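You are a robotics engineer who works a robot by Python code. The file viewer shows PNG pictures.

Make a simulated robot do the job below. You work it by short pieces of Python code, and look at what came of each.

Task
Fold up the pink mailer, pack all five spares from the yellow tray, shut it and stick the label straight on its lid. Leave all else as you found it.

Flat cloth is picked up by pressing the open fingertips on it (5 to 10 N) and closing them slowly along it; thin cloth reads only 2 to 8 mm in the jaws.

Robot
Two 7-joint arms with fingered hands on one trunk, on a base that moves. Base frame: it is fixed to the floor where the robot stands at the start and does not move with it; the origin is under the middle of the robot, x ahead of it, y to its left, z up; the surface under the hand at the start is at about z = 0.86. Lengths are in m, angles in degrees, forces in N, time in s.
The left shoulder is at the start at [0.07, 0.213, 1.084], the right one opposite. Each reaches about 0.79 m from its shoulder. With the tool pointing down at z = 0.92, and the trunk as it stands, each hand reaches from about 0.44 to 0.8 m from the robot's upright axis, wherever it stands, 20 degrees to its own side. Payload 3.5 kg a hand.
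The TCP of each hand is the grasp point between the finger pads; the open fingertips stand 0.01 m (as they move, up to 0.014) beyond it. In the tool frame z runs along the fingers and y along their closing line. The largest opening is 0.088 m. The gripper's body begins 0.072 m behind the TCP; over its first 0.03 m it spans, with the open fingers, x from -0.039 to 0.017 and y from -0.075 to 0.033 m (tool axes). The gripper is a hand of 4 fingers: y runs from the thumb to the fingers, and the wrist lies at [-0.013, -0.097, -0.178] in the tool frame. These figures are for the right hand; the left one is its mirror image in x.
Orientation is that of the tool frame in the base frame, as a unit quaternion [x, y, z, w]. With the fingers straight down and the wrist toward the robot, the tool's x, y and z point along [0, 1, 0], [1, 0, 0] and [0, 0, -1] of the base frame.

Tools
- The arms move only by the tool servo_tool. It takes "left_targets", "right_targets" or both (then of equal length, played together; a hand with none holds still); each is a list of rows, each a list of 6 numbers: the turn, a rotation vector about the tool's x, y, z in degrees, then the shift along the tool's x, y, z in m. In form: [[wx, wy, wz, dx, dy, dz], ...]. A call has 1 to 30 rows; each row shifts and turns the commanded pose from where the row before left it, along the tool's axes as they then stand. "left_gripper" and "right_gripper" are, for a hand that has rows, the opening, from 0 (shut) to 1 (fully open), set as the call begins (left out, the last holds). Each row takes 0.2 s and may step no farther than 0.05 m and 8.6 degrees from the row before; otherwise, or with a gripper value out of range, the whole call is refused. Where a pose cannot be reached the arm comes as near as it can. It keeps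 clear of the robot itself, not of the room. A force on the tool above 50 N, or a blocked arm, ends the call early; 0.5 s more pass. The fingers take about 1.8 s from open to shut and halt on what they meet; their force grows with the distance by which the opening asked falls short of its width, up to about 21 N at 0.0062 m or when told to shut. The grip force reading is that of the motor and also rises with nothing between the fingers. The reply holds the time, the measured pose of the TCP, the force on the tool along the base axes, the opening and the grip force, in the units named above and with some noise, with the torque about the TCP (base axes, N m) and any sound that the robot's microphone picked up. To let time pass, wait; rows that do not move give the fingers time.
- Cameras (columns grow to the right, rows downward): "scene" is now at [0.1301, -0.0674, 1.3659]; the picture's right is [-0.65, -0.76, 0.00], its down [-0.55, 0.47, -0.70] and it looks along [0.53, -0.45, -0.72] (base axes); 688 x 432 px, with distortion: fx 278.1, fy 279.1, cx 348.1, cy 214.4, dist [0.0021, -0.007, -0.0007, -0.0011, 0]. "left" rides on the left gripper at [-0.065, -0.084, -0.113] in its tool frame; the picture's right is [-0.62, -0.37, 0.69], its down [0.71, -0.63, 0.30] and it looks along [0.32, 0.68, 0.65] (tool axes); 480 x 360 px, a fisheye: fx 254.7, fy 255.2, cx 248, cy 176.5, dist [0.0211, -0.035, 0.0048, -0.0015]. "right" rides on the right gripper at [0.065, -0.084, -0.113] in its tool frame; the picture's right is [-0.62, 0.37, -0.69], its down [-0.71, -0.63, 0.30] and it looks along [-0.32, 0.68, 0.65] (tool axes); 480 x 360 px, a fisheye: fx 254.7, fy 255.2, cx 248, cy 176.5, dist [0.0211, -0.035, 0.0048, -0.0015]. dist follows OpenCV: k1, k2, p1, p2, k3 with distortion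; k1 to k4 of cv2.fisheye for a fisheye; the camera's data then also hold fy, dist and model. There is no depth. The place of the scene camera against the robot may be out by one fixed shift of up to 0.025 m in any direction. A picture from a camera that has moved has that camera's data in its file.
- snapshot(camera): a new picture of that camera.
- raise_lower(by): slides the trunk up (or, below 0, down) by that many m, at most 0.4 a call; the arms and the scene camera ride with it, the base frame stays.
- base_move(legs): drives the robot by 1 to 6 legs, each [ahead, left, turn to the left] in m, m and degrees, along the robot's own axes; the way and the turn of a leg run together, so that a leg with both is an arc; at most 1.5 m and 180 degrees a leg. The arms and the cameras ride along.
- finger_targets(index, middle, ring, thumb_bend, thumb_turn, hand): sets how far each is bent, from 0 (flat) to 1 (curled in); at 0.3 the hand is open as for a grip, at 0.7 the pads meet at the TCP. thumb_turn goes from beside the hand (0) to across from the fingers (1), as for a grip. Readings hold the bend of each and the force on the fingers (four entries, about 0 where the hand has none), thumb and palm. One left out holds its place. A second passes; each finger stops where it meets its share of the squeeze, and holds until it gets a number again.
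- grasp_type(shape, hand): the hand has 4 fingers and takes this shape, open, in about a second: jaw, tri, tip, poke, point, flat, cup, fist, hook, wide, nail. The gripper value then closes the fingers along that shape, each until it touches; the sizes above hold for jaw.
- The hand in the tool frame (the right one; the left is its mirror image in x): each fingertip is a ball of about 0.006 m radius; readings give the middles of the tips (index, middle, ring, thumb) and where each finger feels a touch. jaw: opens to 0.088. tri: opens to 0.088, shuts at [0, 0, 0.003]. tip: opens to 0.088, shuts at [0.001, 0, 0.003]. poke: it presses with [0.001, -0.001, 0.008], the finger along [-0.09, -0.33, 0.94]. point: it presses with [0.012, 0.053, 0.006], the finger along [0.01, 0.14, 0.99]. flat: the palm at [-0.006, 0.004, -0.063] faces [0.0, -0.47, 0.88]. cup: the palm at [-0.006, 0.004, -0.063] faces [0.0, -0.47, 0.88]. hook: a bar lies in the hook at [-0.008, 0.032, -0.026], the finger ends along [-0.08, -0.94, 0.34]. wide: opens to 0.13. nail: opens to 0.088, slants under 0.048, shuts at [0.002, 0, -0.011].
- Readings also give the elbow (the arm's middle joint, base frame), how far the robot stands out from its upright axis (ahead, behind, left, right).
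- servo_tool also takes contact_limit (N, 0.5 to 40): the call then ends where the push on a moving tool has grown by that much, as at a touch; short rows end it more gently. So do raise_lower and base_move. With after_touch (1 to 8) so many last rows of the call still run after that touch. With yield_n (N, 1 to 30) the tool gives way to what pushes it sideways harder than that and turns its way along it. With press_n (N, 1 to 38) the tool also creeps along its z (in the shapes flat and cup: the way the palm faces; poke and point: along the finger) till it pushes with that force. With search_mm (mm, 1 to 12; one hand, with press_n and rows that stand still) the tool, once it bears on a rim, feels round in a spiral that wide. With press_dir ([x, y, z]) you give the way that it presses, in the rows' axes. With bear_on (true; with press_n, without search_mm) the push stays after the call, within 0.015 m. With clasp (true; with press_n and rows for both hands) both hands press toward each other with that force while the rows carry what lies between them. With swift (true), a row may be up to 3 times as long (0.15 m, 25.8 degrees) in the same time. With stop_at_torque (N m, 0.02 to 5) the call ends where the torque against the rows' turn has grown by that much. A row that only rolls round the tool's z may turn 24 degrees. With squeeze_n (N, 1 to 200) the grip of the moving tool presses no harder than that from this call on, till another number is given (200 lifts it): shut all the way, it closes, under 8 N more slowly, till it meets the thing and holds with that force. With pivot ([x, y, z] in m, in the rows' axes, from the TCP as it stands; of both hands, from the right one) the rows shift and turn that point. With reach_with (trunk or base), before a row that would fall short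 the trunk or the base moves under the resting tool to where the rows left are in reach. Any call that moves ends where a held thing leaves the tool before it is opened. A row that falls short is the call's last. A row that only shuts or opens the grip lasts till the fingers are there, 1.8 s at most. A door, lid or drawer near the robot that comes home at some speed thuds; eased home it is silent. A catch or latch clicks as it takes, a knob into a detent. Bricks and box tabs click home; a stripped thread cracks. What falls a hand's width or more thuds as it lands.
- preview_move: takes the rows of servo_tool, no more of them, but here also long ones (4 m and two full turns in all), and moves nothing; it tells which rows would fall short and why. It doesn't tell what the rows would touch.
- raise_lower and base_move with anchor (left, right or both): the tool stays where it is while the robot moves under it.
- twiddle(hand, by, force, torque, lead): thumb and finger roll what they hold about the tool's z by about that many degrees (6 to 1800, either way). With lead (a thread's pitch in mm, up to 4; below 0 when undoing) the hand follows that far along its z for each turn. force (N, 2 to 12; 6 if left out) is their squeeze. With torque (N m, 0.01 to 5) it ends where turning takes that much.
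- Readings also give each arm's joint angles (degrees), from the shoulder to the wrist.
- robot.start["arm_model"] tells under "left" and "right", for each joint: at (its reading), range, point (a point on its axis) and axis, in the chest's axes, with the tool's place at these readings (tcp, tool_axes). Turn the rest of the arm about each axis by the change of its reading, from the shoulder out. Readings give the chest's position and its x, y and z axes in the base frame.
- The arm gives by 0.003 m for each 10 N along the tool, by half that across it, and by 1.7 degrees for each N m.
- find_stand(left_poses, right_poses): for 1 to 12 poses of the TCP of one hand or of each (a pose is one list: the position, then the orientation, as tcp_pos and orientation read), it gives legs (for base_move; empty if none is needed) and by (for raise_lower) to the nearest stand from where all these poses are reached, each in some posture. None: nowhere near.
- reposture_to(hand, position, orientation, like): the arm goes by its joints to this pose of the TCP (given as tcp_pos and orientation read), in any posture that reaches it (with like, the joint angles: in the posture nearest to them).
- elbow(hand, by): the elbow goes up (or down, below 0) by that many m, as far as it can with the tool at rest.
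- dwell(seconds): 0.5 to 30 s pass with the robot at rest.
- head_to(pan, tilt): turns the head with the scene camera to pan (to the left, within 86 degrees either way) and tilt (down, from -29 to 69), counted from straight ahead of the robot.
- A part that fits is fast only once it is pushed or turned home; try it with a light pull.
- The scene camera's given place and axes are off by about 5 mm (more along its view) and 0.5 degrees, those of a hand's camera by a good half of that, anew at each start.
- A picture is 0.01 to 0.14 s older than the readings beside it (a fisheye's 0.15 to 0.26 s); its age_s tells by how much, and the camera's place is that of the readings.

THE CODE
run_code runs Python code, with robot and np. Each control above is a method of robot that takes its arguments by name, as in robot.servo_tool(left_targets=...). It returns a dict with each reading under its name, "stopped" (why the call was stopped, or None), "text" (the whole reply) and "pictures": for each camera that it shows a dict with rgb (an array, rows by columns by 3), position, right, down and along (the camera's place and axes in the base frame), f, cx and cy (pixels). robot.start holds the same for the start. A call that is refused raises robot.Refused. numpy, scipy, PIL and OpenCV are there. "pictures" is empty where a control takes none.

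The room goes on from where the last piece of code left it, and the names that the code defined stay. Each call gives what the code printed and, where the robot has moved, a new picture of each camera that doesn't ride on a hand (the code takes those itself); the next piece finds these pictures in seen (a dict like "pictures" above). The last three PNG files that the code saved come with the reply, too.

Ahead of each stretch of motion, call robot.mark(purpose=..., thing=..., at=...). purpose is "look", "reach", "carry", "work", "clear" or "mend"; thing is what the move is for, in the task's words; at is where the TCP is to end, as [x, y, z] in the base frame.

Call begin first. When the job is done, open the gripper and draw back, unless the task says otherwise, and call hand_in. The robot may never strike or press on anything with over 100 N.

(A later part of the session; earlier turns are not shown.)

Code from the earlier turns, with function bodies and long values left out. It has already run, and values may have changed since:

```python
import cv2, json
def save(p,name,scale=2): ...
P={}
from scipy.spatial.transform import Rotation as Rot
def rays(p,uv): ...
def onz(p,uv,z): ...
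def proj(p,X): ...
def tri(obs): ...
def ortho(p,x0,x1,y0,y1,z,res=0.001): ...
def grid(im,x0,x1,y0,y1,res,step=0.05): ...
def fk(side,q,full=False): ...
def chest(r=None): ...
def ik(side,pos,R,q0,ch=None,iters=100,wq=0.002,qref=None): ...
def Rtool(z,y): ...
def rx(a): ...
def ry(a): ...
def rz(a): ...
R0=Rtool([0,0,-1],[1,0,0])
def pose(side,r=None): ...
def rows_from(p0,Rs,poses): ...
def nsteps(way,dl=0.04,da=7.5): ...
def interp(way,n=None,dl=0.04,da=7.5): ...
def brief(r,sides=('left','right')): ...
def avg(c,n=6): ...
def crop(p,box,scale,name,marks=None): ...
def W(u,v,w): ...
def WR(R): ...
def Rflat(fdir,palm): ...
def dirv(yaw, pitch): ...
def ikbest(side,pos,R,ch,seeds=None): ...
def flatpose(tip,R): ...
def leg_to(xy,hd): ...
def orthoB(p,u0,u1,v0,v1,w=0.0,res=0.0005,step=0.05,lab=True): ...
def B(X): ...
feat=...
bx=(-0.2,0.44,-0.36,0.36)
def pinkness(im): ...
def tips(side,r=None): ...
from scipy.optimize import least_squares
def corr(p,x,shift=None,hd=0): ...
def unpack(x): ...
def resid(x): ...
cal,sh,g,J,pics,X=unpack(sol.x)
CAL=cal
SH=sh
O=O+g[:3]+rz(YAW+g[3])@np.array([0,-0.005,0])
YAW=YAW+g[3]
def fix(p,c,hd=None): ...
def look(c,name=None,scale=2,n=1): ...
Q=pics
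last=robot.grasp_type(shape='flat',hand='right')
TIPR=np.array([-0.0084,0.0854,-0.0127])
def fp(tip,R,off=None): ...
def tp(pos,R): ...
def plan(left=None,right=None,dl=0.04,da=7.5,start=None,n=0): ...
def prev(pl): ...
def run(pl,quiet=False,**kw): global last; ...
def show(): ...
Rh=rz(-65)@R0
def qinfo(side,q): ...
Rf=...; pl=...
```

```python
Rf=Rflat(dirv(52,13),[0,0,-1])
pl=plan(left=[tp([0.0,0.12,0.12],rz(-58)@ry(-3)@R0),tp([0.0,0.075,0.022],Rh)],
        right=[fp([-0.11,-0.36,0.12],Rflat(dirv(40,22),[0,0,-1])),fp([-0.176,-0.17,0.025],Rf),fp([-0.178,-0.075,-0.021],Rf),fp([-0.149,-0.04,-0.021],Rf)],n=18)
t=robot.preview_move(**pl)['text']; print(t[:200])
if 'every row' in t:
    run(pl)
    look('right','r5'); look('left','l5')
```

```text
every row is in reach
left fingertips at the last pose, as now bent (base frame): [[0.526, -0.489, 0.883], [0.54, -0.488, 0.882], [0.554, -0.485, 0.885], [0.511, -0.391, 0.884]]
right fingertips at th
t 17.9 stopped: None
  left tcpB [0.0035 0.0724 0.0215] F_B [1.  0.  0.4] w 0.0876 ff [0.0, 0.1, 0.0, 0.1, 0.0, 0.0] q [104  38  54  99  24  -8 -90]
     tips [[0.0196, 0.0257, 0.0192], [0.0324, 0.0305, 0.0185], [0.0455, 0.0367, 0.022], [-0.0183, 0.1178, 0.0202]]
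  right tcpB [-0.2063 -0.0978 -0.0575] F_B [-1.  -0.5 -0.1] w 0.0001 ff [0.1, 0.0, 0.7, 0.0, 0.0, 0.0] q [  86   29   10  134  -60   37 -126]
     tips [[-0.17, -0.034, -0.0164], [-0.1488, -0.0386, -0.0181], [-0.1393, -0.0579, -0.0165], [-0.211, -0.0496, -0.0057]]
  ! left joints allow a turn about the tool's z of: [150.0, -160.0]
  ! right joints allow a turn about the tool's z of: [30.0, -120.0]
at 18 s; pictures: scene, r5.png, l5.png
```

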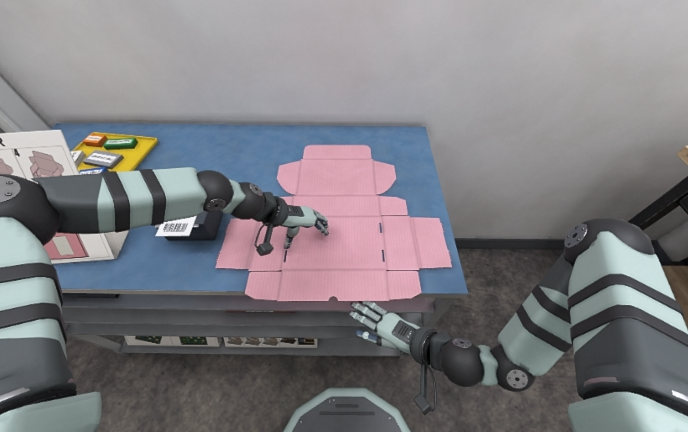

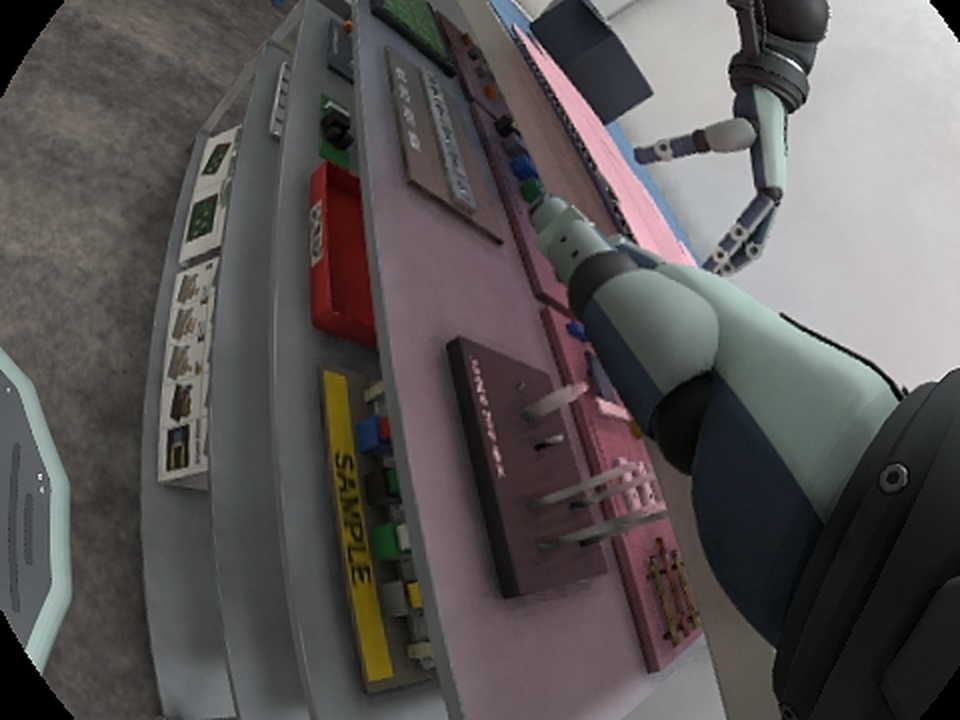

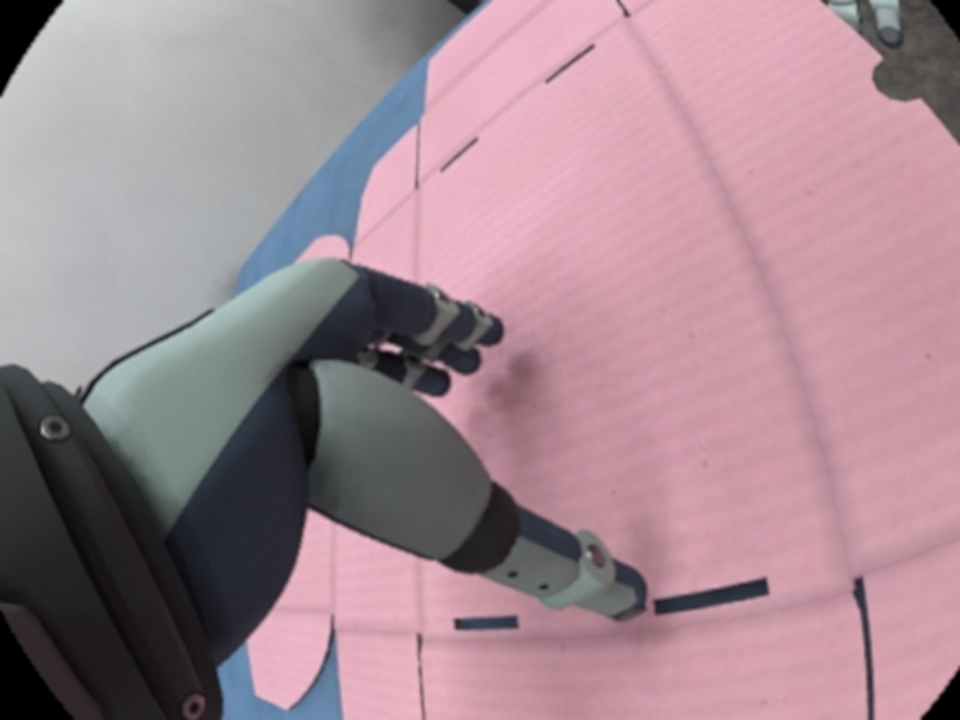

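```python
HU=0.0797; HV=0.125; HH=0.0755
def T_(R=np.eye(3),t=(0,0,0)):
    M=np.eye(4); M[:3,:3]=R; M[:3,3]=t; return M
def hinge(pt,axis,a):
    R=Rot.from_rotvec(np.array(axis,float)*np.radians(a)).as_matrix(); pt=np.array(pt,float); return T_(R,pt-R@pt)
def panels(a):
    g_=lambda k:a.get(k,0); hz=-0.001
    Tb=T_(rz(g_('yaw')),(g_('u'),g_('v'),g_('w'))); out={}
    out['base']=(Tb,[(-HU,-HV),(HU,-HV),(HU,HV),(-HU,HV)])
    Tf=Tb@hinge((-HU,0,hz),(0,1,0),g_('front')); out['front']=(Tf,[(-HU,-.1225),(-.1545,-.1225),(-.1545,.1225),(-HU,.1225)])
    Tk=Tb@hinge((HU,0,hz),(0,-1,0),g_('back')); out['back']=(Tk,[(HU,-.1225),(.156,-.1225),(.156,.1225),(HU,.1225)])
    Tl=Tk@hinge((.156,0,hz),(0,-1,0),g_('lid')); out['lid']=(Tl,[(.156,-.1145),(.312,-.1145),(.312,.1145),(.156,.1145)])
    Tt=Tl@hinge((.312,0,hz),(0,-1,0),g_('tuck')); out['tuck']=(Tt,[(.312,-.111),(.364,-.110),(.377,-.104),(.382,-.092),(.382,.092),(.377,.104),(.364,.110),(.312,.111)])
    for s,n in ((1,'L'),(-1,'R')):
        m=lambda L:[(x,y*s) for x,y in L]
        out['wing'+n]=(Tl@hinge((0,s*.1145,hz),(s,0,0),g_('wing'+n)),m([(.158,.1145),(.162,.131),(.176,.151),(.198,.168),(.223,.1815),(.281,.1815),(.306,.1145)]))
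        out['ef'+n]=(Tf@hinge((0,s*.1225,hz),(s,0,0),g_('ef'+n)),m([(-.0815,.1225),(-.083,.198),(-.137,.198),(-.149,.172),(-.153,.1225)]))
        out['eb'+n]=(Tk@hinge((0,s*.1225,hz),(s,0,0),g_('eb'+n)),m([(.0815,.1225),(.083,.198),(.137,.198),(.149,.172),(.153,.1225)]))
        Ts=Tb@hinge((0,s*HV,hz),(s,0,0),g_('side'+n)); out['side'+n]=(Ts,m([(-HU,HV),(-HU,.2018),(HU,.2018),(HU,HV)]))
        Tp=Ts@hinge((0,s*.2018,hz),(s,0,0),g_('in'+n)/2)
        Ti=Tp@hinge((0,s*.209,hz),(s,0,0),g_('in'+n)/2); out['in'+n]=(Ti,m([(-.077,.209),(-.0735,.2815),(.0735,.2815),(.077,.209)]))
    return {k:np.c_[np.array(pts),np.zeros(len(pts)),np.ones(len(pts))]@T.T[:,:3] for k,(T,pts) in out.items()}
def dens(poly,n=6):
    q=np.vstack([poly,poly[:1]]); return np.vstack([np.linspace(a,b,n,endpoint=False) for a,b in zip(q[:-1],q[1:])]+[poly[:1]])
def toW(X): return np.array(X)@rz(YAW).T+O
def over(p,a,box=None,scale=3,name='ov.png',only=None,extra=()):
    box=box or (0,0,p['rgb'].shape[1],p['rgb'].shape[0])
    crop(p,box,scale,name,[toW(dens(v)) for k,v in panels(a).items() if only is None or k in only]+list(extra))
def pinkmask(p):
    im=p['rgb'].astype(float); return (im[...,0]>im[...,1]*1.13)&(im[...,0]>im[...,2]*1.03)&(im[...,0]>70)
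P['s5']=look('scene',n=3)
def findbase(p,a0,pts,h=16):
    # template match of flat features against the first top view
    im=pinkness(orthoB(p,*bx,res=0.001,lab=False)); A=[];Bm=[]
    for (u,v) in pts:
        a=int(round((bx[1]-u)/0.001)); b_=int(round((bx[3]-v)/0.001))
        uu,vv=(rz(a0.get('yaw',0))@[u,v,0])[:2]+[a0.get('u',0),a0.get('v',0)]
        a2=int(round((bx[1]-uu)/0.001)); b2=int(round((bx[3]-vv)/0.001)); s=16
        try: m=cv2.matchTemplate(im[a2-h-s:a2+h+s+1,b2-h-s:b2+h+s+1],REF[a-h:a+h+1,b_-h:b_+h+1],cv2.TM_CCOEFF_NORMED)
        except Exception: continue
        y,x=np.unravel_index(m.argmax(),m.shape)
        if m.max()<0.85: continue
        A.append([bx[1]-a*0.001,bx[3]-b_*0.001]); Bm.append([bx[1]-(a2+y-s)*0.001,bx[3]-(b2+x-s)*0.001])
    A=np.array(A);Bm=np.array(Bm)
    f=lambda x:((A@rz(x[2])[:2,:2].T+x[:2])-Bm).ravel()*1000
    s=least_squares(f,[0,0,0],loss='cauchy'); return dict(u=s.x[0],v=s.x[1],yaw=s.x[2]),len(A),np.abs(s.fun).max()
REF=pinkness(orthoB(Q['s4'],*bx,res=0.001,lab=False))
FP=[(u*1.009,(v+0.005)*1.009) for u,v in feat]
for n in ['s5','l5']: print(findbase(P[n],{},FP))
ST=findbase(P['s5'],{},FP)[0]
over(P['s5'],ST,(200,135,470,350),5,'ov.png',extra=[[t] for t in tips('right')]+[[t] for t in tips('left')])
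over(P['l5'],ST,None,3,'ov2.png',extra=[[t] for t in tips('right')])
```

```text
({'u': np.float64(0.00875012573861338), 'v': np.float64(0.005367188424589112), 'yaw': np.float64(-0.1219664634021328)}, 22, np.float64(1.478052064391444))
({'u': np.float64(0.008492119564937058), 'v': np.float64(-0.00024763599056398285), 'yaw': np.float64(0.1665955870384096)}, 11, np.float64(25.017214097808328))
at 18 s; pictures: ov.png, ov2.png
```

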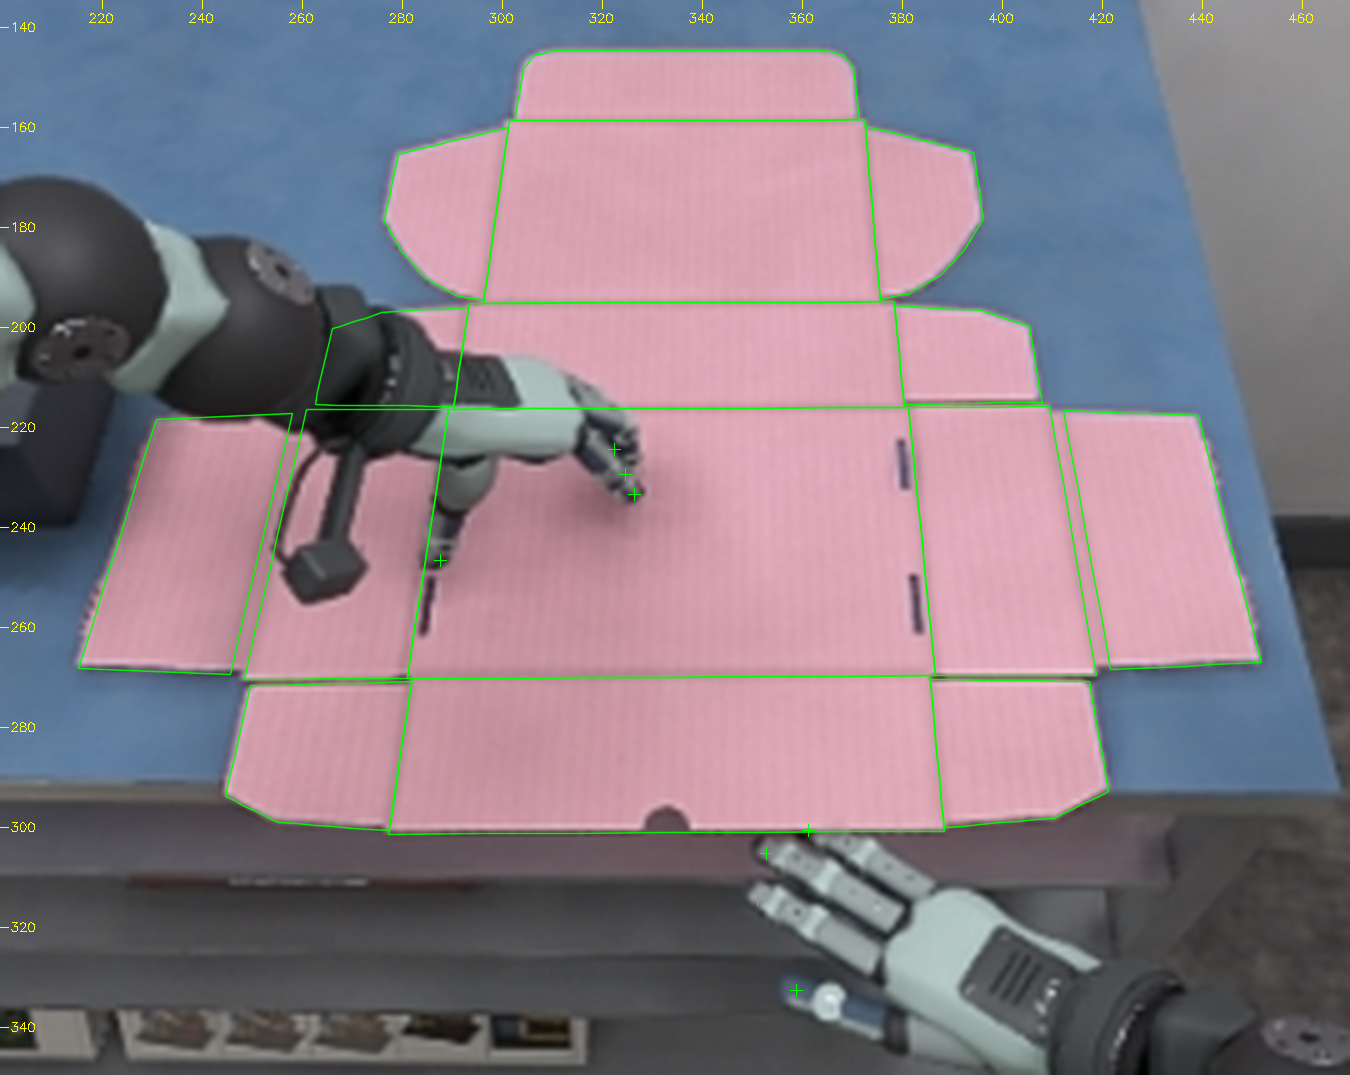

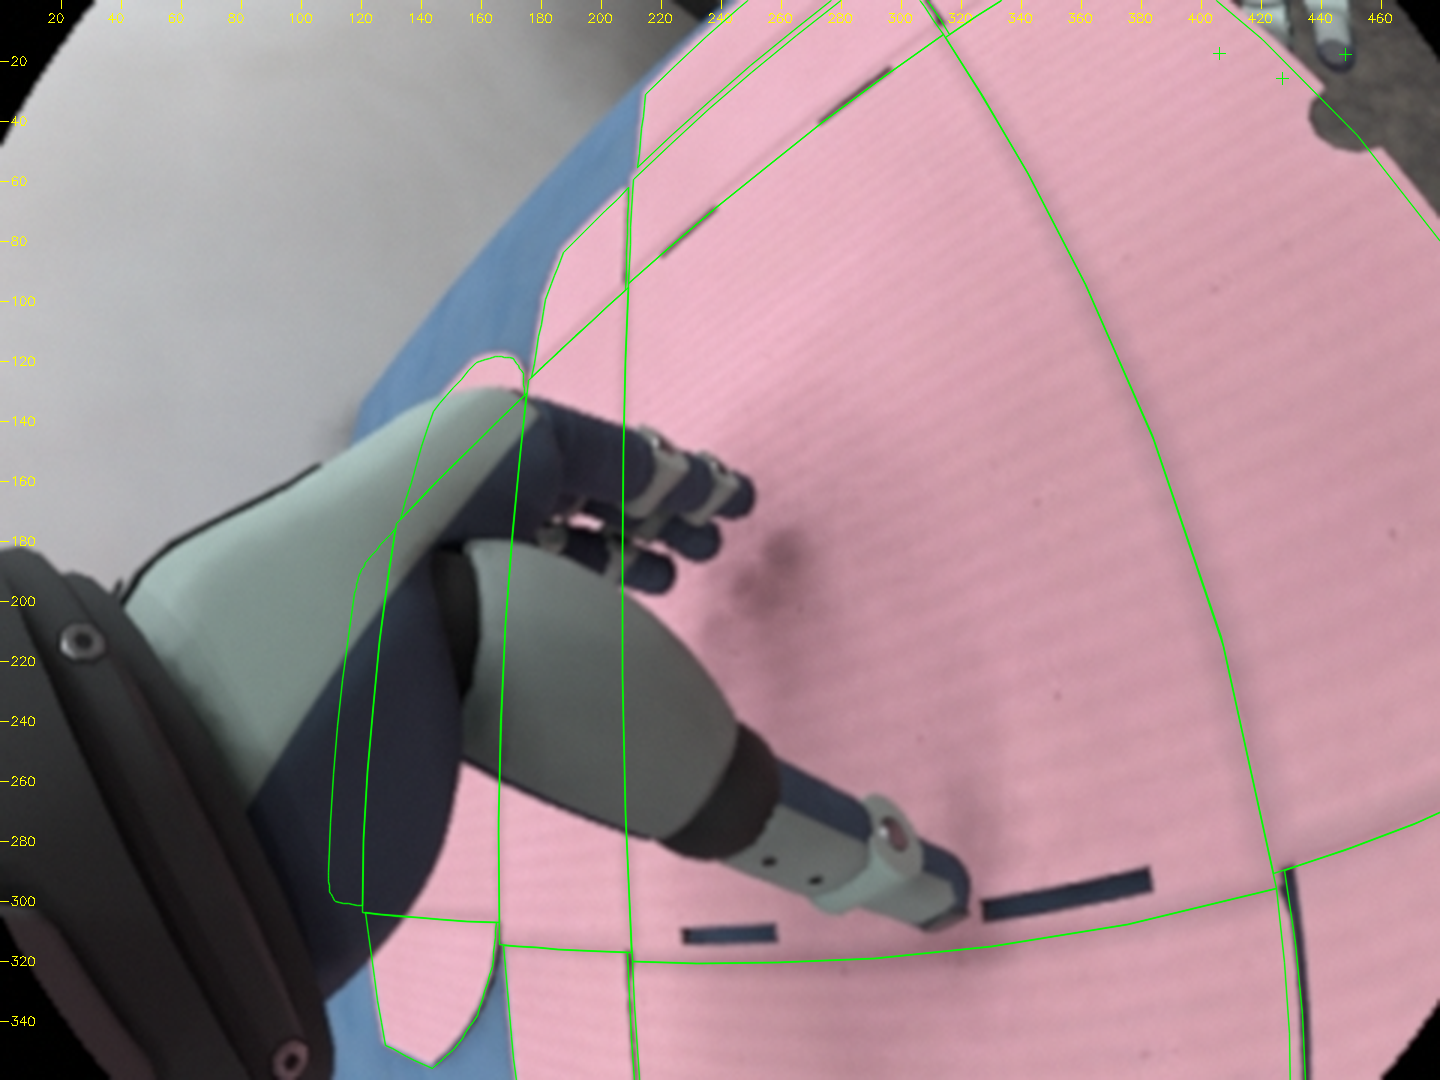

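```python
robot.mark(purpose='work',thing='hold the base of the pink mailer down',at=list(W(0.014,0.075,0.008)))
run(plan(left=[tp([0.014,0.075,0.0105],Rh)],n=2),quiet=True)
Z=[[0,0,0,0,0,0]]
run(dict(left_targets=Z*3),press_n=9,bear_on=True)
```

```text
t 20.4 stopped: None
  left tcpB [0.0133 0.0739 0.0091] F_B [-2.4  1.5  9.9] w 0.0872 ff [0.1, 9.9, 0.1, 0.0, 0.0, 0.0] q [101  37  53  96  21  -9 -92]
     tips [[0.0294, 0.0271, 0.0076], [0.0423, 0.033, 0.0072], [0.0552, 0.0381, 0.0106], [-0.0084, 0.1192, 0.007]]
  right tcpB [-0.2068 -0.0975 -0.0572] F_B [1.1 0.8 0.5] w 0.0001 ff [0.0, 0.1, 0.0, 0.0, 0.0, 0.0] q [  86   29   10  134  -60   37 -125]
     tips [[-0.1706, -0.0338, -0.0159], [-0.1494, -0.0384, -0.0175], [-0.1408, -0.0561, -0.0208], [-0.2116, -0.0494, -0.0053]]
  ! left joints allow a turn about the tool's z of: [180.0, -160.0]
at 20 s; pictures: scene
```

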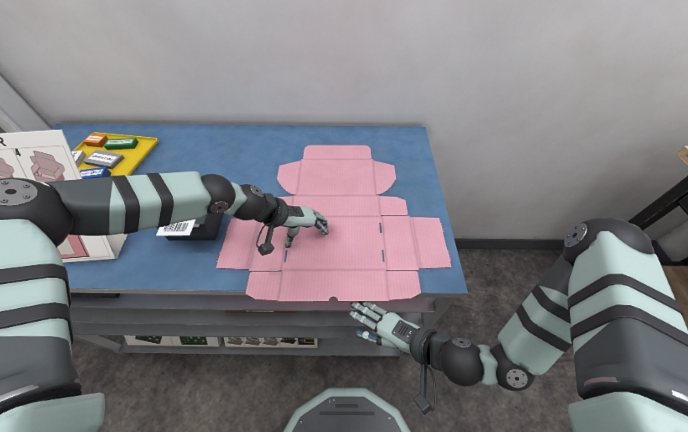

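```python
run(dict(left_targets=[[-0.9,0,0,0,0,0]]+Z*2),press_n=9,bear_on=True)
p=look('scene','s6',n=2); print(findbase(p,ST,FP))
over(p,ST,(320,260,420,350),10,'ov.png',extra=[[t] for t in tips('right')])
p=look('left'); over(p,ST,(340,0,480,110),8,'ov2.png',extra=[[t] for t in tips('right')])
```

```text
t 21.4 stopped: None
  left tcpB [0.0141 0.0753 0.0092] F_B [-2.1  2.1  8. ] w 0.088 ff [0.0, 6.4, 0.0, 0.0, 1.6, 0.0] q [101  38  53  96  20  -9 -92]
     tips [[0.0303, 0.0285, 0.0086], [0.0433, 0.034, 0.0075], [0.0561, 0.0396, 0.0115], [-0.0077, 0.1206, 0.0062]]
  right tcpB [-0.2067 -0.0975 -0.0571] F_B [0.2 0.1 0. ] w 0.0001 ff [0.0, 0.0, 0.0, 0.0, 0.0, 0.1] q [  86   29   10  134  -60   37 -126]
     tips [[-0.1705, -0.0338, -0.0158], [-0.1493, -0.0384, -0.0174], [-0.1419, -0.0587, -0.0224], [-0.2115, -0.0493, -0.0052]]
  ! left joints allow a turn about the tool's z of: [180.0, -160.0]
({'u': np.float64(0.008296857994988315), 'v': np.float64(0.005529711951917109), 'yaw': np.float64(-0.15618801605090385)}, 22, np.float64(4.062583014264515))
at 21 s; pictures: scene, s6.png, ov.png, ov2.png
```

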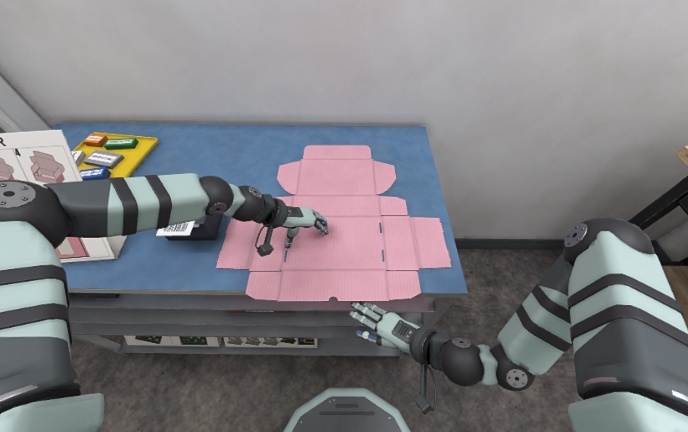

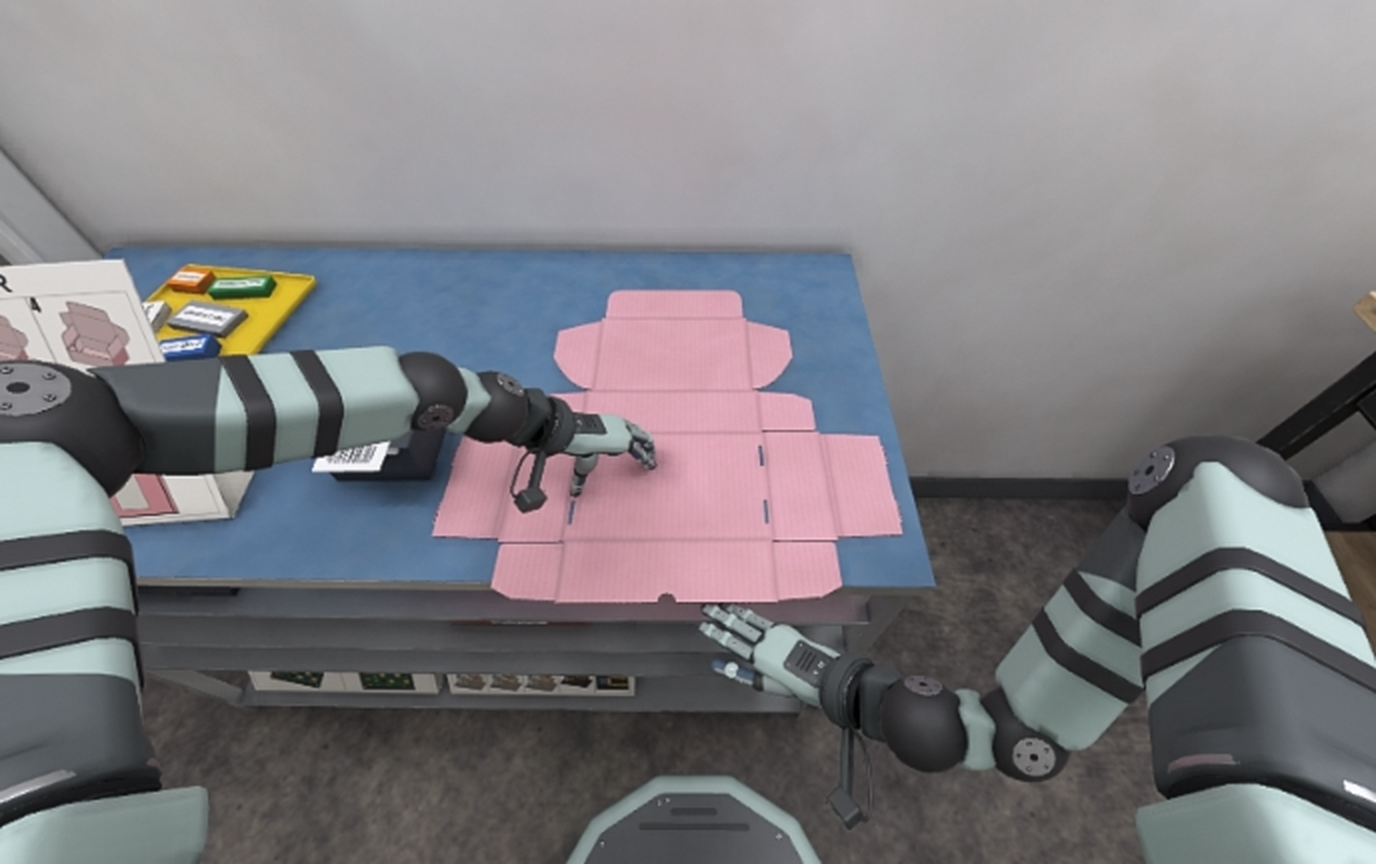

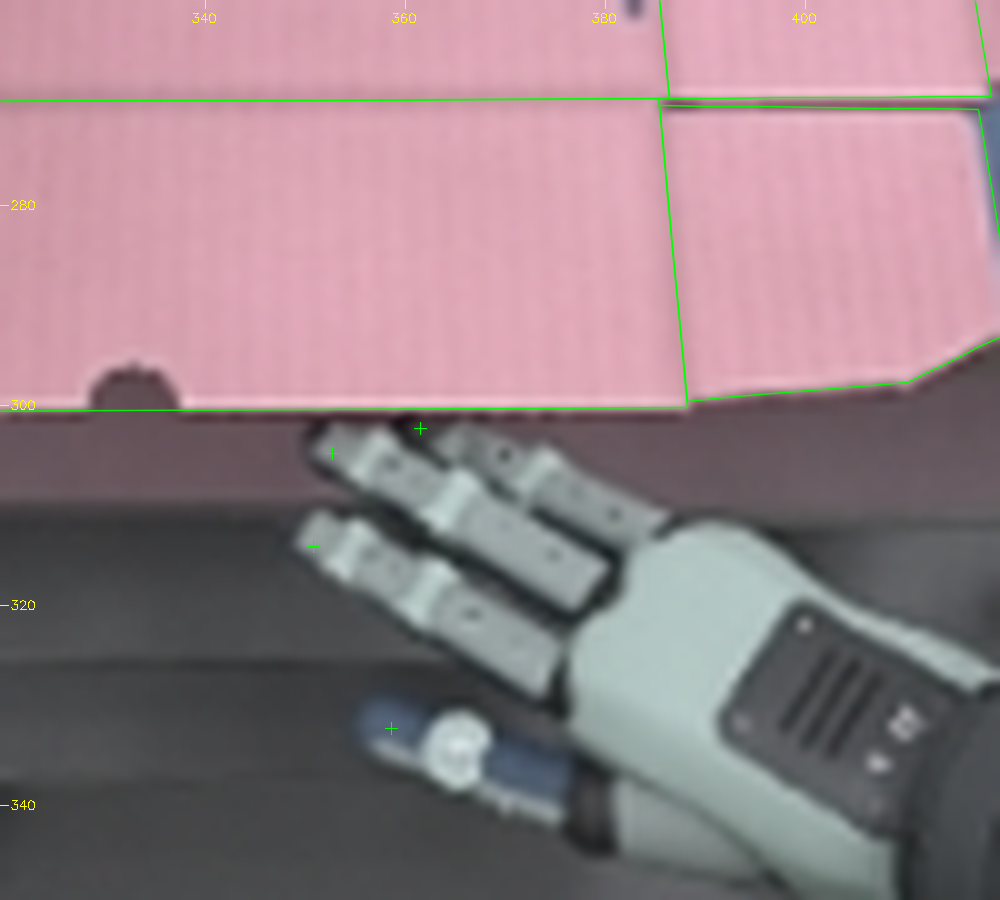

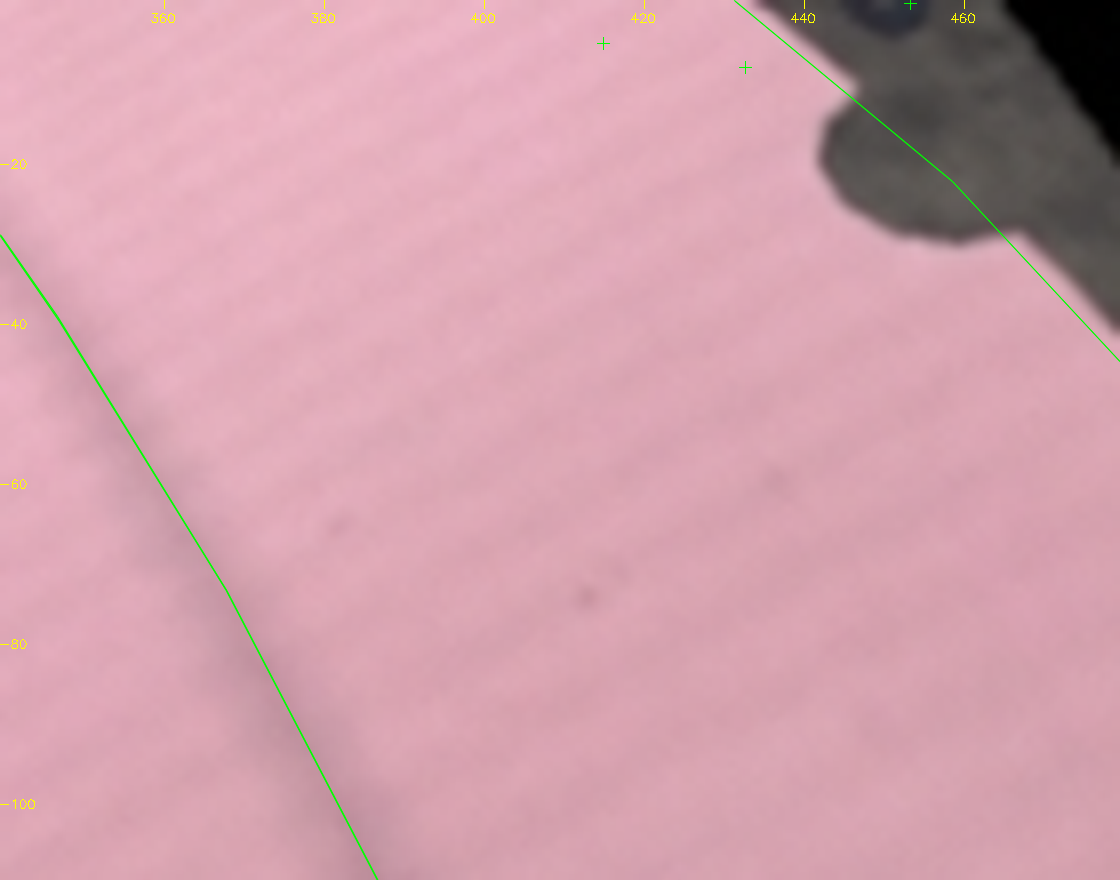

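```python
print(last['right_fingertips'],last['right_bend']); print([k for k in last.keys()])
print(last['text'])
```

```text
[[0.0108, 0.0807, -0.021], [-0.0087, 0.0894, -0.0169], [-0.0271, 0.0771, -0.015], [0.0334, 0.0472, -0.041]] [0.0, 0.0, 0.03, 0.7, 0.0]
['stopped', 'text', 'time', 'left_tcp_pos', 'left_orientation', 'left_ft_force', 'left_mean force', 'left_still pressing with', 'left_wrist_torque', 'left_width', 'left_grip_force', 'left_shape', 'left_bend', 'left_finger forces', 'left_fingertips', 'left_touch', 'left_joint angles', 'left_elbow', 'right_tcp_pos', 'right_orientation', 'right_ft_force', 'right_mean force', 'right_wrist_torque', 'right_width', 'right_grip_force', 'right_shape', 'right_bend', 'right_finger forces', 'right_fingertips', 'right_joint angles', 'right_elbow', "left joints allow a turn about the tool's z of", 'trunk travel left (down, up)', 'robot x, y, heading', 'stands out', 'chest position', 'chest axes', 'head pan, tilt', 'pictures']
time: 21.4
left_tcp_pos: [0.5343, -0.4429, 0.872]
left_orientation: [0.995, 0.101, 0.002, 0.015]
left_ft_force: [-1.6, 2.5, 8.0]
left_mean force: [-1.09, 1.82, 7.5]
left_still pressing with: 9
left_wrist_torque: [-0.23, -0.05, -0.01]
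left_width: 0.088
left_grip_force: 0.1
left_shape: jaw
left_bend: [0.3, 0.3, 0.3, 0.29, 0.97]
left_finger forces: [0.0, 6.4, 0.0, 0.0, 1.6, 0.0]
left_fingertips: [[-0.0051, 0.0492, 0.0021], [0.009, 0.0497, 0.0032], [0.023, 0.0501, -0.0007], [-0.0006, -0.0503, 0.0015]]
left_touch: [-, [0.0083, 0.0534, 0.0098], -, [-0.0007, -0.051, 0.0068]]
left_joint angles: [101.0, 37.5, 52.8, 96.1, 20.1, -8.6, -92.2]
left_elbow: [0.4054, -0.134, 1.2115]
right_tcp_pos: [0.2795, -0.5598, 0.8057]
right_orientation: [0.431, 0.893, 0.118, 0.058]
right_ft_force: [0.2, 0.1, 0.0]
right_mean force: [0.02, 0.18, -0.18]
right_wrist_torque: [-0.03, -0.05, 0.0]
right_width: 0.0001
right_grip_force: 0.1
right_shape: flat
right_bend: [0.0, 0.0, 0.03, 0.7, 0.0]
right_finger forces: [0.0, 0.0, 0.0, 0.0, 0.0, 0.1]
right_fingertips: [[0.0108, 0.0807, -0.021], [-0.0087, 0.0894, -0.0169], [-0.0271, 0.0771, -0.015], [0.0334, 0.0472, -0.041]]
right_joint angles: [86.0, 29.2, 10.1, 134.3, -59.7, 37.2, -125.5]
right_elbow: [0.2384, -0.8412, 1.1396]
left joints allow a turn about the tool's z of: [180.0, -160.0]
trunk travel left (down, up): [-0.747, 0.093]
robot x, y, heading: [0.0077, -0.4194, -14.2]
stands out: [0.57, 0.265, 0.453, 0.421]
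chest position: [0.0077, -0.4178, 1.1843]
chest axes: [[0.9695, -0.2451, -0.0018], [0.2451, 0.9695, -0.0003], [0.0018, -0.0002, 1.0]]
head pan, tilt: [0.0, 52.1]
at 21 s; pictures: none, as the robot has not moved
```

```python
ST=dict(u=0.0084,v=0.0055,yaw=-0.15)
RING=np.array([-0.0271,0.0771,-0.015]); TIPR=np.array([-0.0087,0.0894,-0.0169]); TIPL=TIPR*[-1,1,1]
def farc(th,rho,v,n=0.0075):
    t=np.radians(th); return [ST['u']-HU-rho*np.cos(t)-n*np.sin(t),v,rho*np.sin(t)-n*np.cos(t)]
Rf2=Rflat(dirv(46,13),[0,0,-1])
way=[fp([-0.1355,-0.055,-0.018],Rf2,RING),fp([-0.1355,-0.055,-0.004],Rf2,RING)]+[fp(farc(th,rho,-0.055),Rf2,RING) for th,rho in [(12,.061),(25,.058),(40,.056),(55,.055),(70,.054),(83,.054),(95,.054)]]
pl=plan(right=way,dl=0.011); prev(pl)
robot.mark(purpose='work',thing='fold up the front wall of the pink mailer',at=list(way[-1][0]))
run(pl); print(last['right_bend'])
p=look('scene','s7',n=2); look('left','l7')
```

```text
11 rows: ['every row is in reach']
t 24.3 stopped: None
  left tcpB [0.0137 0.0739 0.0074] F_B [ 1.  -1.4  7.6] w 0.0792 ff [0.0, 3.6, 0.1, 0.0, 3.1, 0.0] q [101  37  53  96  20  -9 -92]
     tips [[0.0298, 0.027, 0.0065], [0.0423, 0.0316, 0.0061], [0.0556, 0.0381, 0.0094], [-0.005, 0.1168, 0.0051]]
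  right tcpB [-0.1394 -0.087   0.0223] F_B [-0.1 -0.5 -0.2] w 0.0001 ff [0.0, 0.0, 0.0, 0.0, 0.0, 0.1] q [114  19   8 138 -43  42 -90]
     tips [[-0.0969, -0.0273, 0.0637], [-0.0764, -0.0343, 0.0616], [-0.0691, -0.0523, 0.0631], [-0.1392, -0.0388, 0.0743]]
  ! right joints allow a turn about the tool's z of: [20.0, -130.0]
[0.0, 0.0, 0.0, 0.7, 0.0]
at 26 s; pictures: scene, s7.png, l7.png
```

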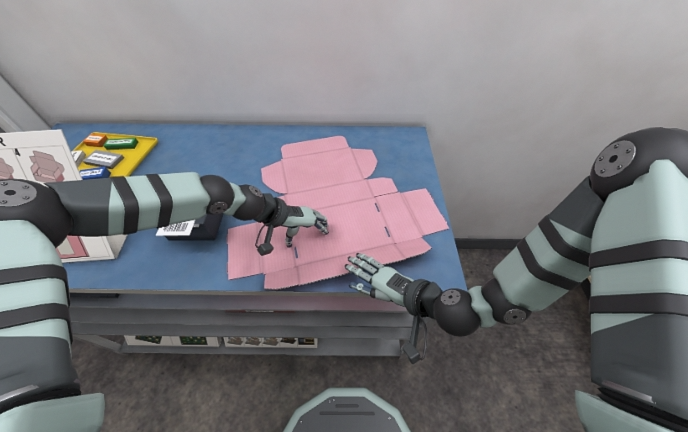

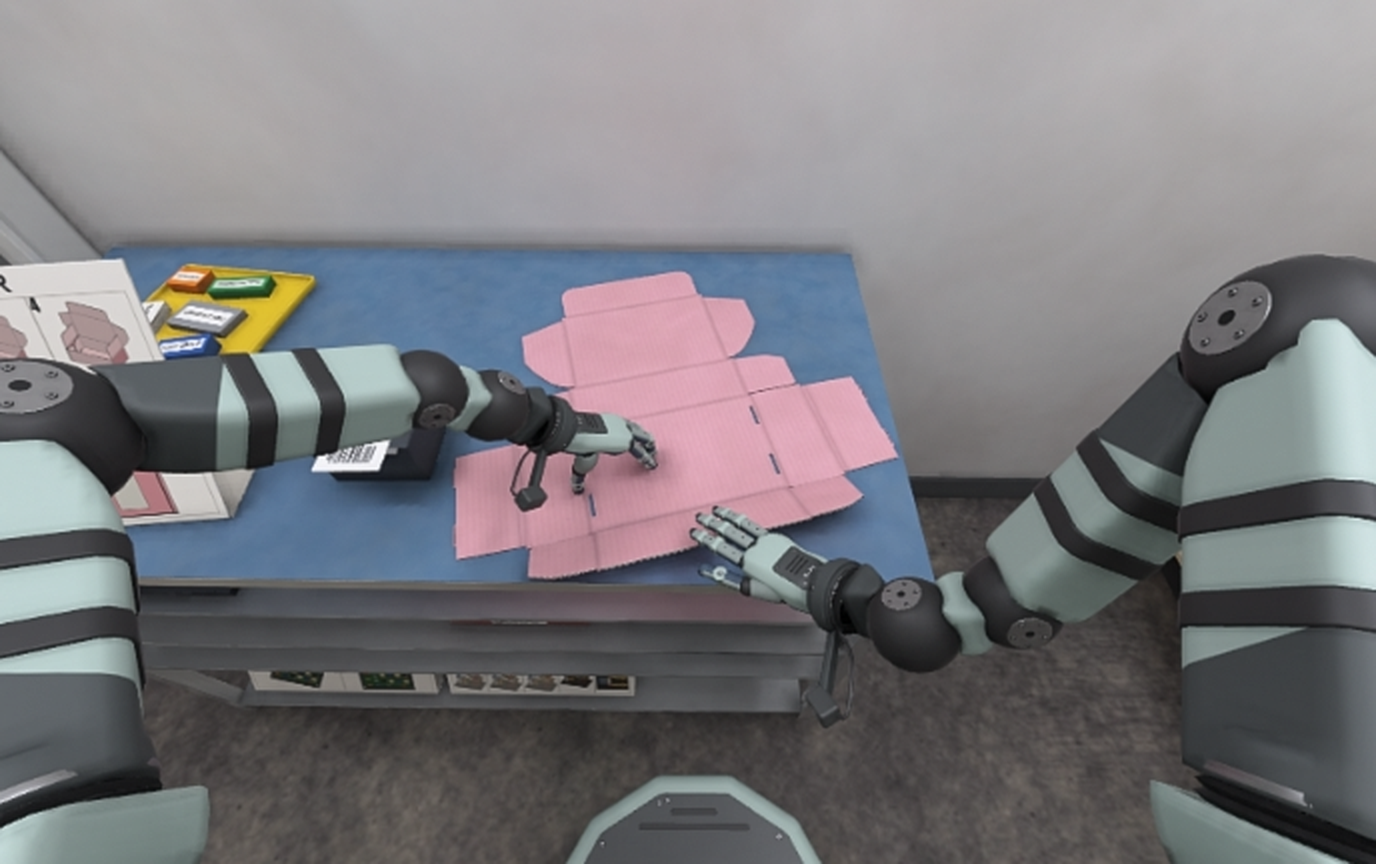

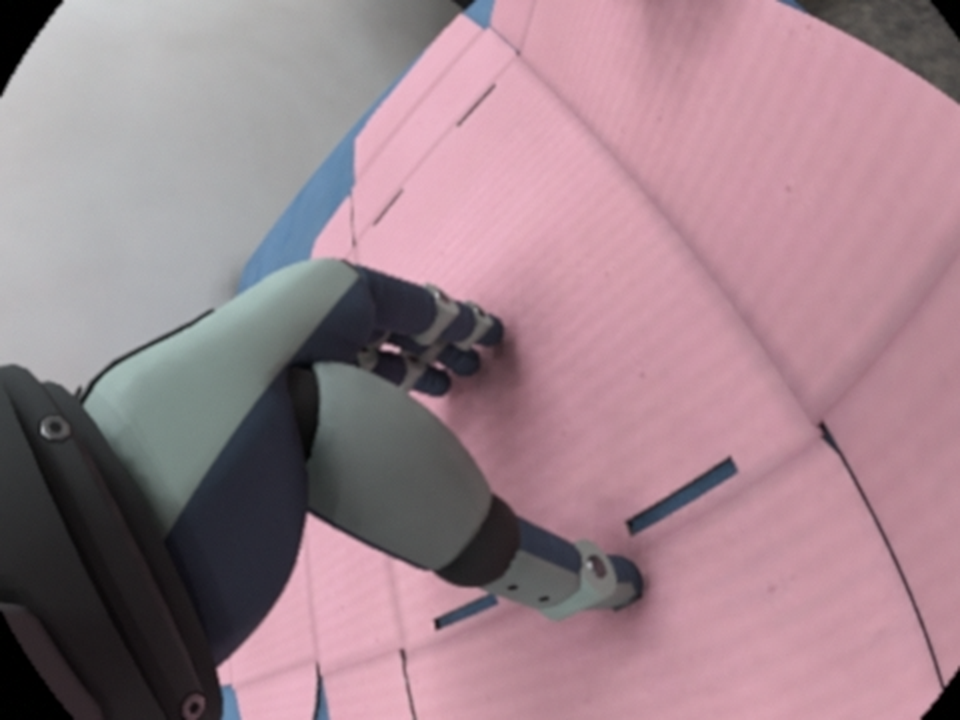

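```python
def fitpts(a0,free,picks,verbose=True):
    def f(x):
        a=dict(a0); a.update({k:x[i]*(0.001 if k in 'uvw' else 1) for i,k in enumerate(free)}); pn=panels(a)
        return np.concatenate([proj(p,toW(pn[k][j]))[0]-uv for p,k,j,uv in picks])
    x0=[a0.get(k,0)*(1000 if k in 'uvw' else 1) for k in free]
    s=least_squares(f,x0,loss='soft_l1'); a=dict(a0); a.update({k:round(float(s.x[i]*(0.001 if k in 'uvw' else 1)),4) for i,k in enumerate(free)})
    if verbose: print(a,'res',np.round(s.fun,1).tolist())
    return a
p=P['s7']; l=P['l7']
ST=fitpts(dict(ST,yaw=12,front=25),['u','v','yaw','front'],[(p,'inL',1,(456/2,560/2)),(p,'inL',2,(455/2,458/2)),(p,'inR',1,(898/2,457/2)),(p,'inR',2,(851/2,377/2)),(p,'wingL',5,(522/2,337/2)),(p,'wingR',5,(743/2,298/2)),(p,'front',2,(599/2,570/2)),(p,'efL',2,(529/2,574/2)),(p,'efR',2,(863/2,496/2)),(l,'base',3,(820/2,425/2))])
over(p,ST,(215,125,465,330),5,'ov.png',extra=[[t] for t in tips('right')])
print(last['text'])
```

```text
{'u': 0.0464, 'v': -0.0077, 'yaw': 14.7363, 'front': 29.7835} res [1.2, 0.3, 1.1, 0.4, 1.1, -0.7, 0.8, -0.4, 0.2, 0.7, 0.6, 0.5, 0.9, -0.4, 0.6, 1.5, 1.5, -1.0, 0.4, 3.8]
time: 24.3
left_tcp_pos: [0.5336, -0.4442, 0.8702]
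left_orientation: [0.995, 0.1, 0.002, 0.012]
left_ft_force: [0.6, -1.6, 7.6]
left_still pressing with: 9
left_wrist_torque: [-0.05, -0.03, -0.1]
left_width: 0.0792
left_grip_force: 0.0
left_shape: jaw
left_bend: [0.3, 0.3, 0.3, 0.38, 0.98]
left_finger forces: [0.0, 3.6, 0.1, 0.0, 3.1, 0.0]
left_fingertips: [[-0.0051, 0.0492, 0.0021], [0.0082, 0.0503, 0.0026], [0.023, 0.0501, -0.0007], [0.0011, -0.0469, 0.0012]]
left_touch: [-, [0.0078, 0.0516, 0.0096], -, [-0.0013, -0.0517, 0.0071]]
left_joint angles: [101.2, 37.3, 52.8, 96.0, 20.2, -8.7, -91.9]
left_elbow: [0.4057, -0.136, 1.2141]
right_tcp_pos: [0.3474, -0.5652, 0.8851]
right_orientation: [0.475, 0.87, 0.116, 0.062]
right_ft_force: [-0.2, -0.5, -0.2]
right_wrist_torque: [-0.02, 0.01, 0.03]
right_width: 0.0001
right_grip_force: 0.1
right_shape: flat
right_bend: [0.0, 0.0, 0.0, 0.7, 0.0]
right_finger forces: [0.0, 0.0, 0.0, 0.0, 0.0, 0.1]
right_fingertips: [[0.0108, 0.0807, -0.021], [-0.0088, 0.089, -0.0166], [-0.0265, 0.0818, -0.0202], [0.0334, 0.0472, -0.041]]
right_joint angles: [113.7, 18.9, 8.4, 138.5, -43.3, 42.4, -89.8]
right_elbow: [0.262, -0.7959, 1.2688]
right joints allow a turn about the tool's z of: [20.0, -130.0]
trunk travel left (down, up): [-0.747, 0.093]
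robot x, y, heading: [0.0077, -0.4194, -14.2]
stands out: [0.571, 0.265, 0.451, 0.366]
chest position: [0.0083, -0.4186, 1.184]
chest axes: [[0.9695, -0.245, -0.0022], [0.245, 0.9695, 0.0], [0.0021, -0.0005, 1.0]]
head pan, tilt: [0.0, 52.1]
at 26 s; pictures: ov.png
```

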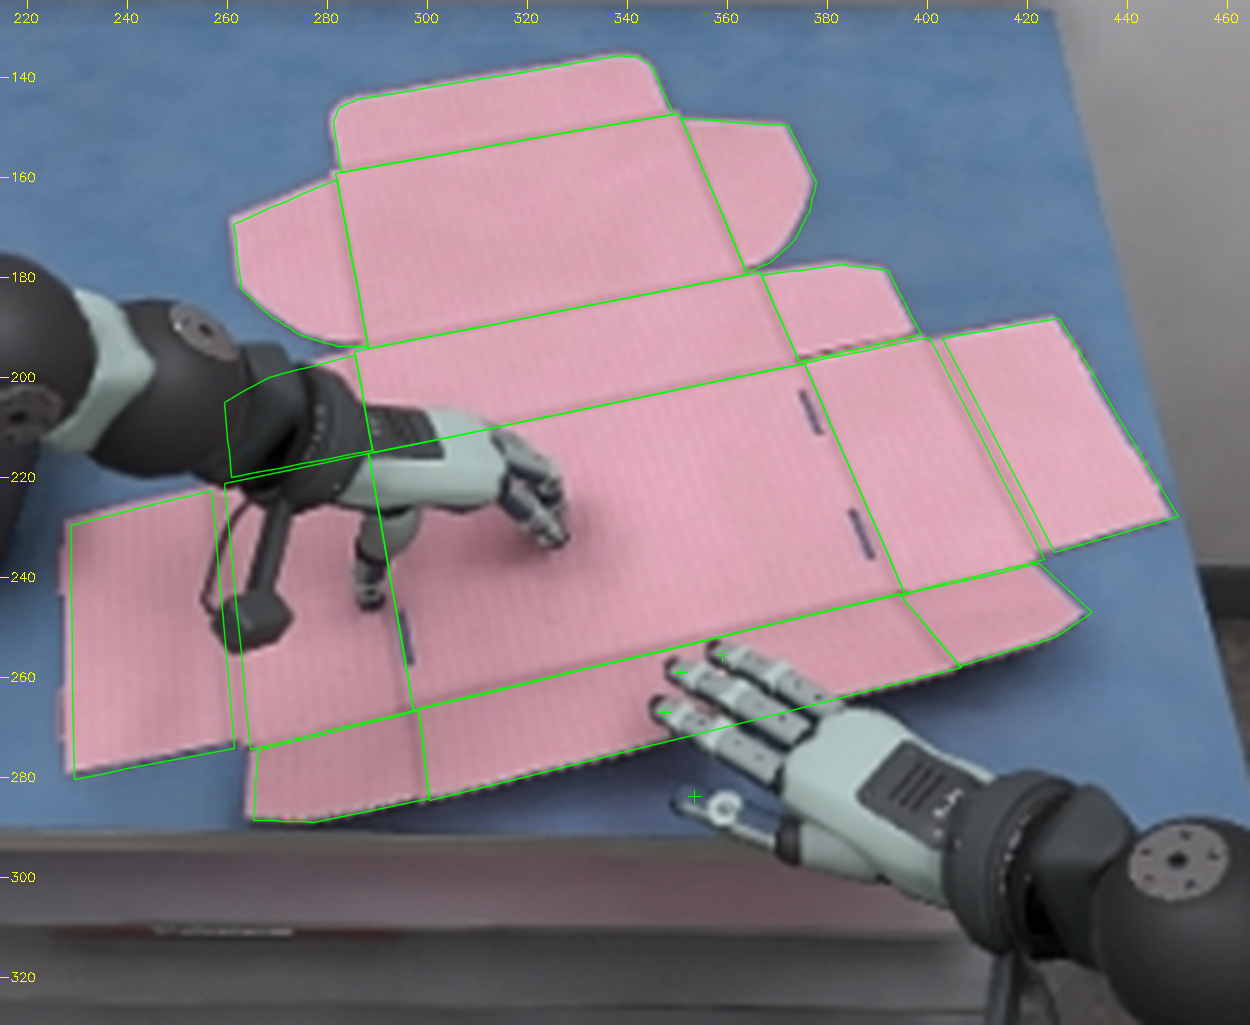

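```python
def bp(x,a=None):
    a=a or ST; return rz(a['yaw'])@np.array(x,float)+[a['u'],a['v'],0]
def ib(x,a=None):
    a=a or ST; return (np.array(x,float)-[a['u'],a['v'],0])@rz(a['yaw'])
def fb(tip,R,off=None): return fp(bp(tip),rz(ST['yaw'])@R,off)
def tb(pos,R): return tp(bp(pos),rz(ST['yaw'])@R)
def farc(th,rho,v,n=0.011):
    t=np.radians(th); return [-HU-rho*np.cos(t)-n*np.sin(t),v,rho*np.sin(t)-n*np.cos(t)]
robot.mark(purpose='mend',thing='front wall of the pink mailer',at=list(fb([-0.13,0.03,0.012],Rflat(dirv(35,13),[0,0,-1]))[0]))
run(dict(left_targets=Z*2),press_n=22,bear_on=True)
Rf=Rflat(dirv(35,13),[0,0,-1])
way=[fb([-0.16,0.0,0.055],Rf),fb([-0.172,0.005,0.03],Rf),fb([-0.162,0.012,0.012],Rf),fb([-0.135,0.03,0.012],Rf)]
pl=plan(right=way,dl=0.018); prev(pl)
```

```text
t 27.1 stopped: None
  left tcpB [0.0137 0.0741 0.0076] F_B [ 0.3  1.7 20.2] w 0.0778 ff [0.0, 8.7, 0.0, 0.1, 10.7, 0.0] q [101  37  53  96  20  -9 -92]
     tips [[0.0298, 0.0273, 0.0069], [0.0429, 0.0333, 0.0062], [0.0556, 0.0384, 0.01], [-0.0073, 0.1183, 0.0058]]
  right tcpB [-0.1409 -0.0869  0.0219] F_B [0.7 0.1 0.5] w 0.0001 ff [0.0, 0.0, 0.0, 0.0, 0.0, 0.1] q [114  19   8 138 -43  42 -90]
     tips [[-0.0986, -0.0271, 0.0631], [-0.0781, -0.034, 0.061], [-0.0708, -0.052, 0.0626], [-0.1409, -0.0386, 0.0738]]
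  ! left joints allow a turn about the tool's z of: [180.0, -160.0]
7 rows: ['every row is in reach']
at 27 s; pictures: scene
```

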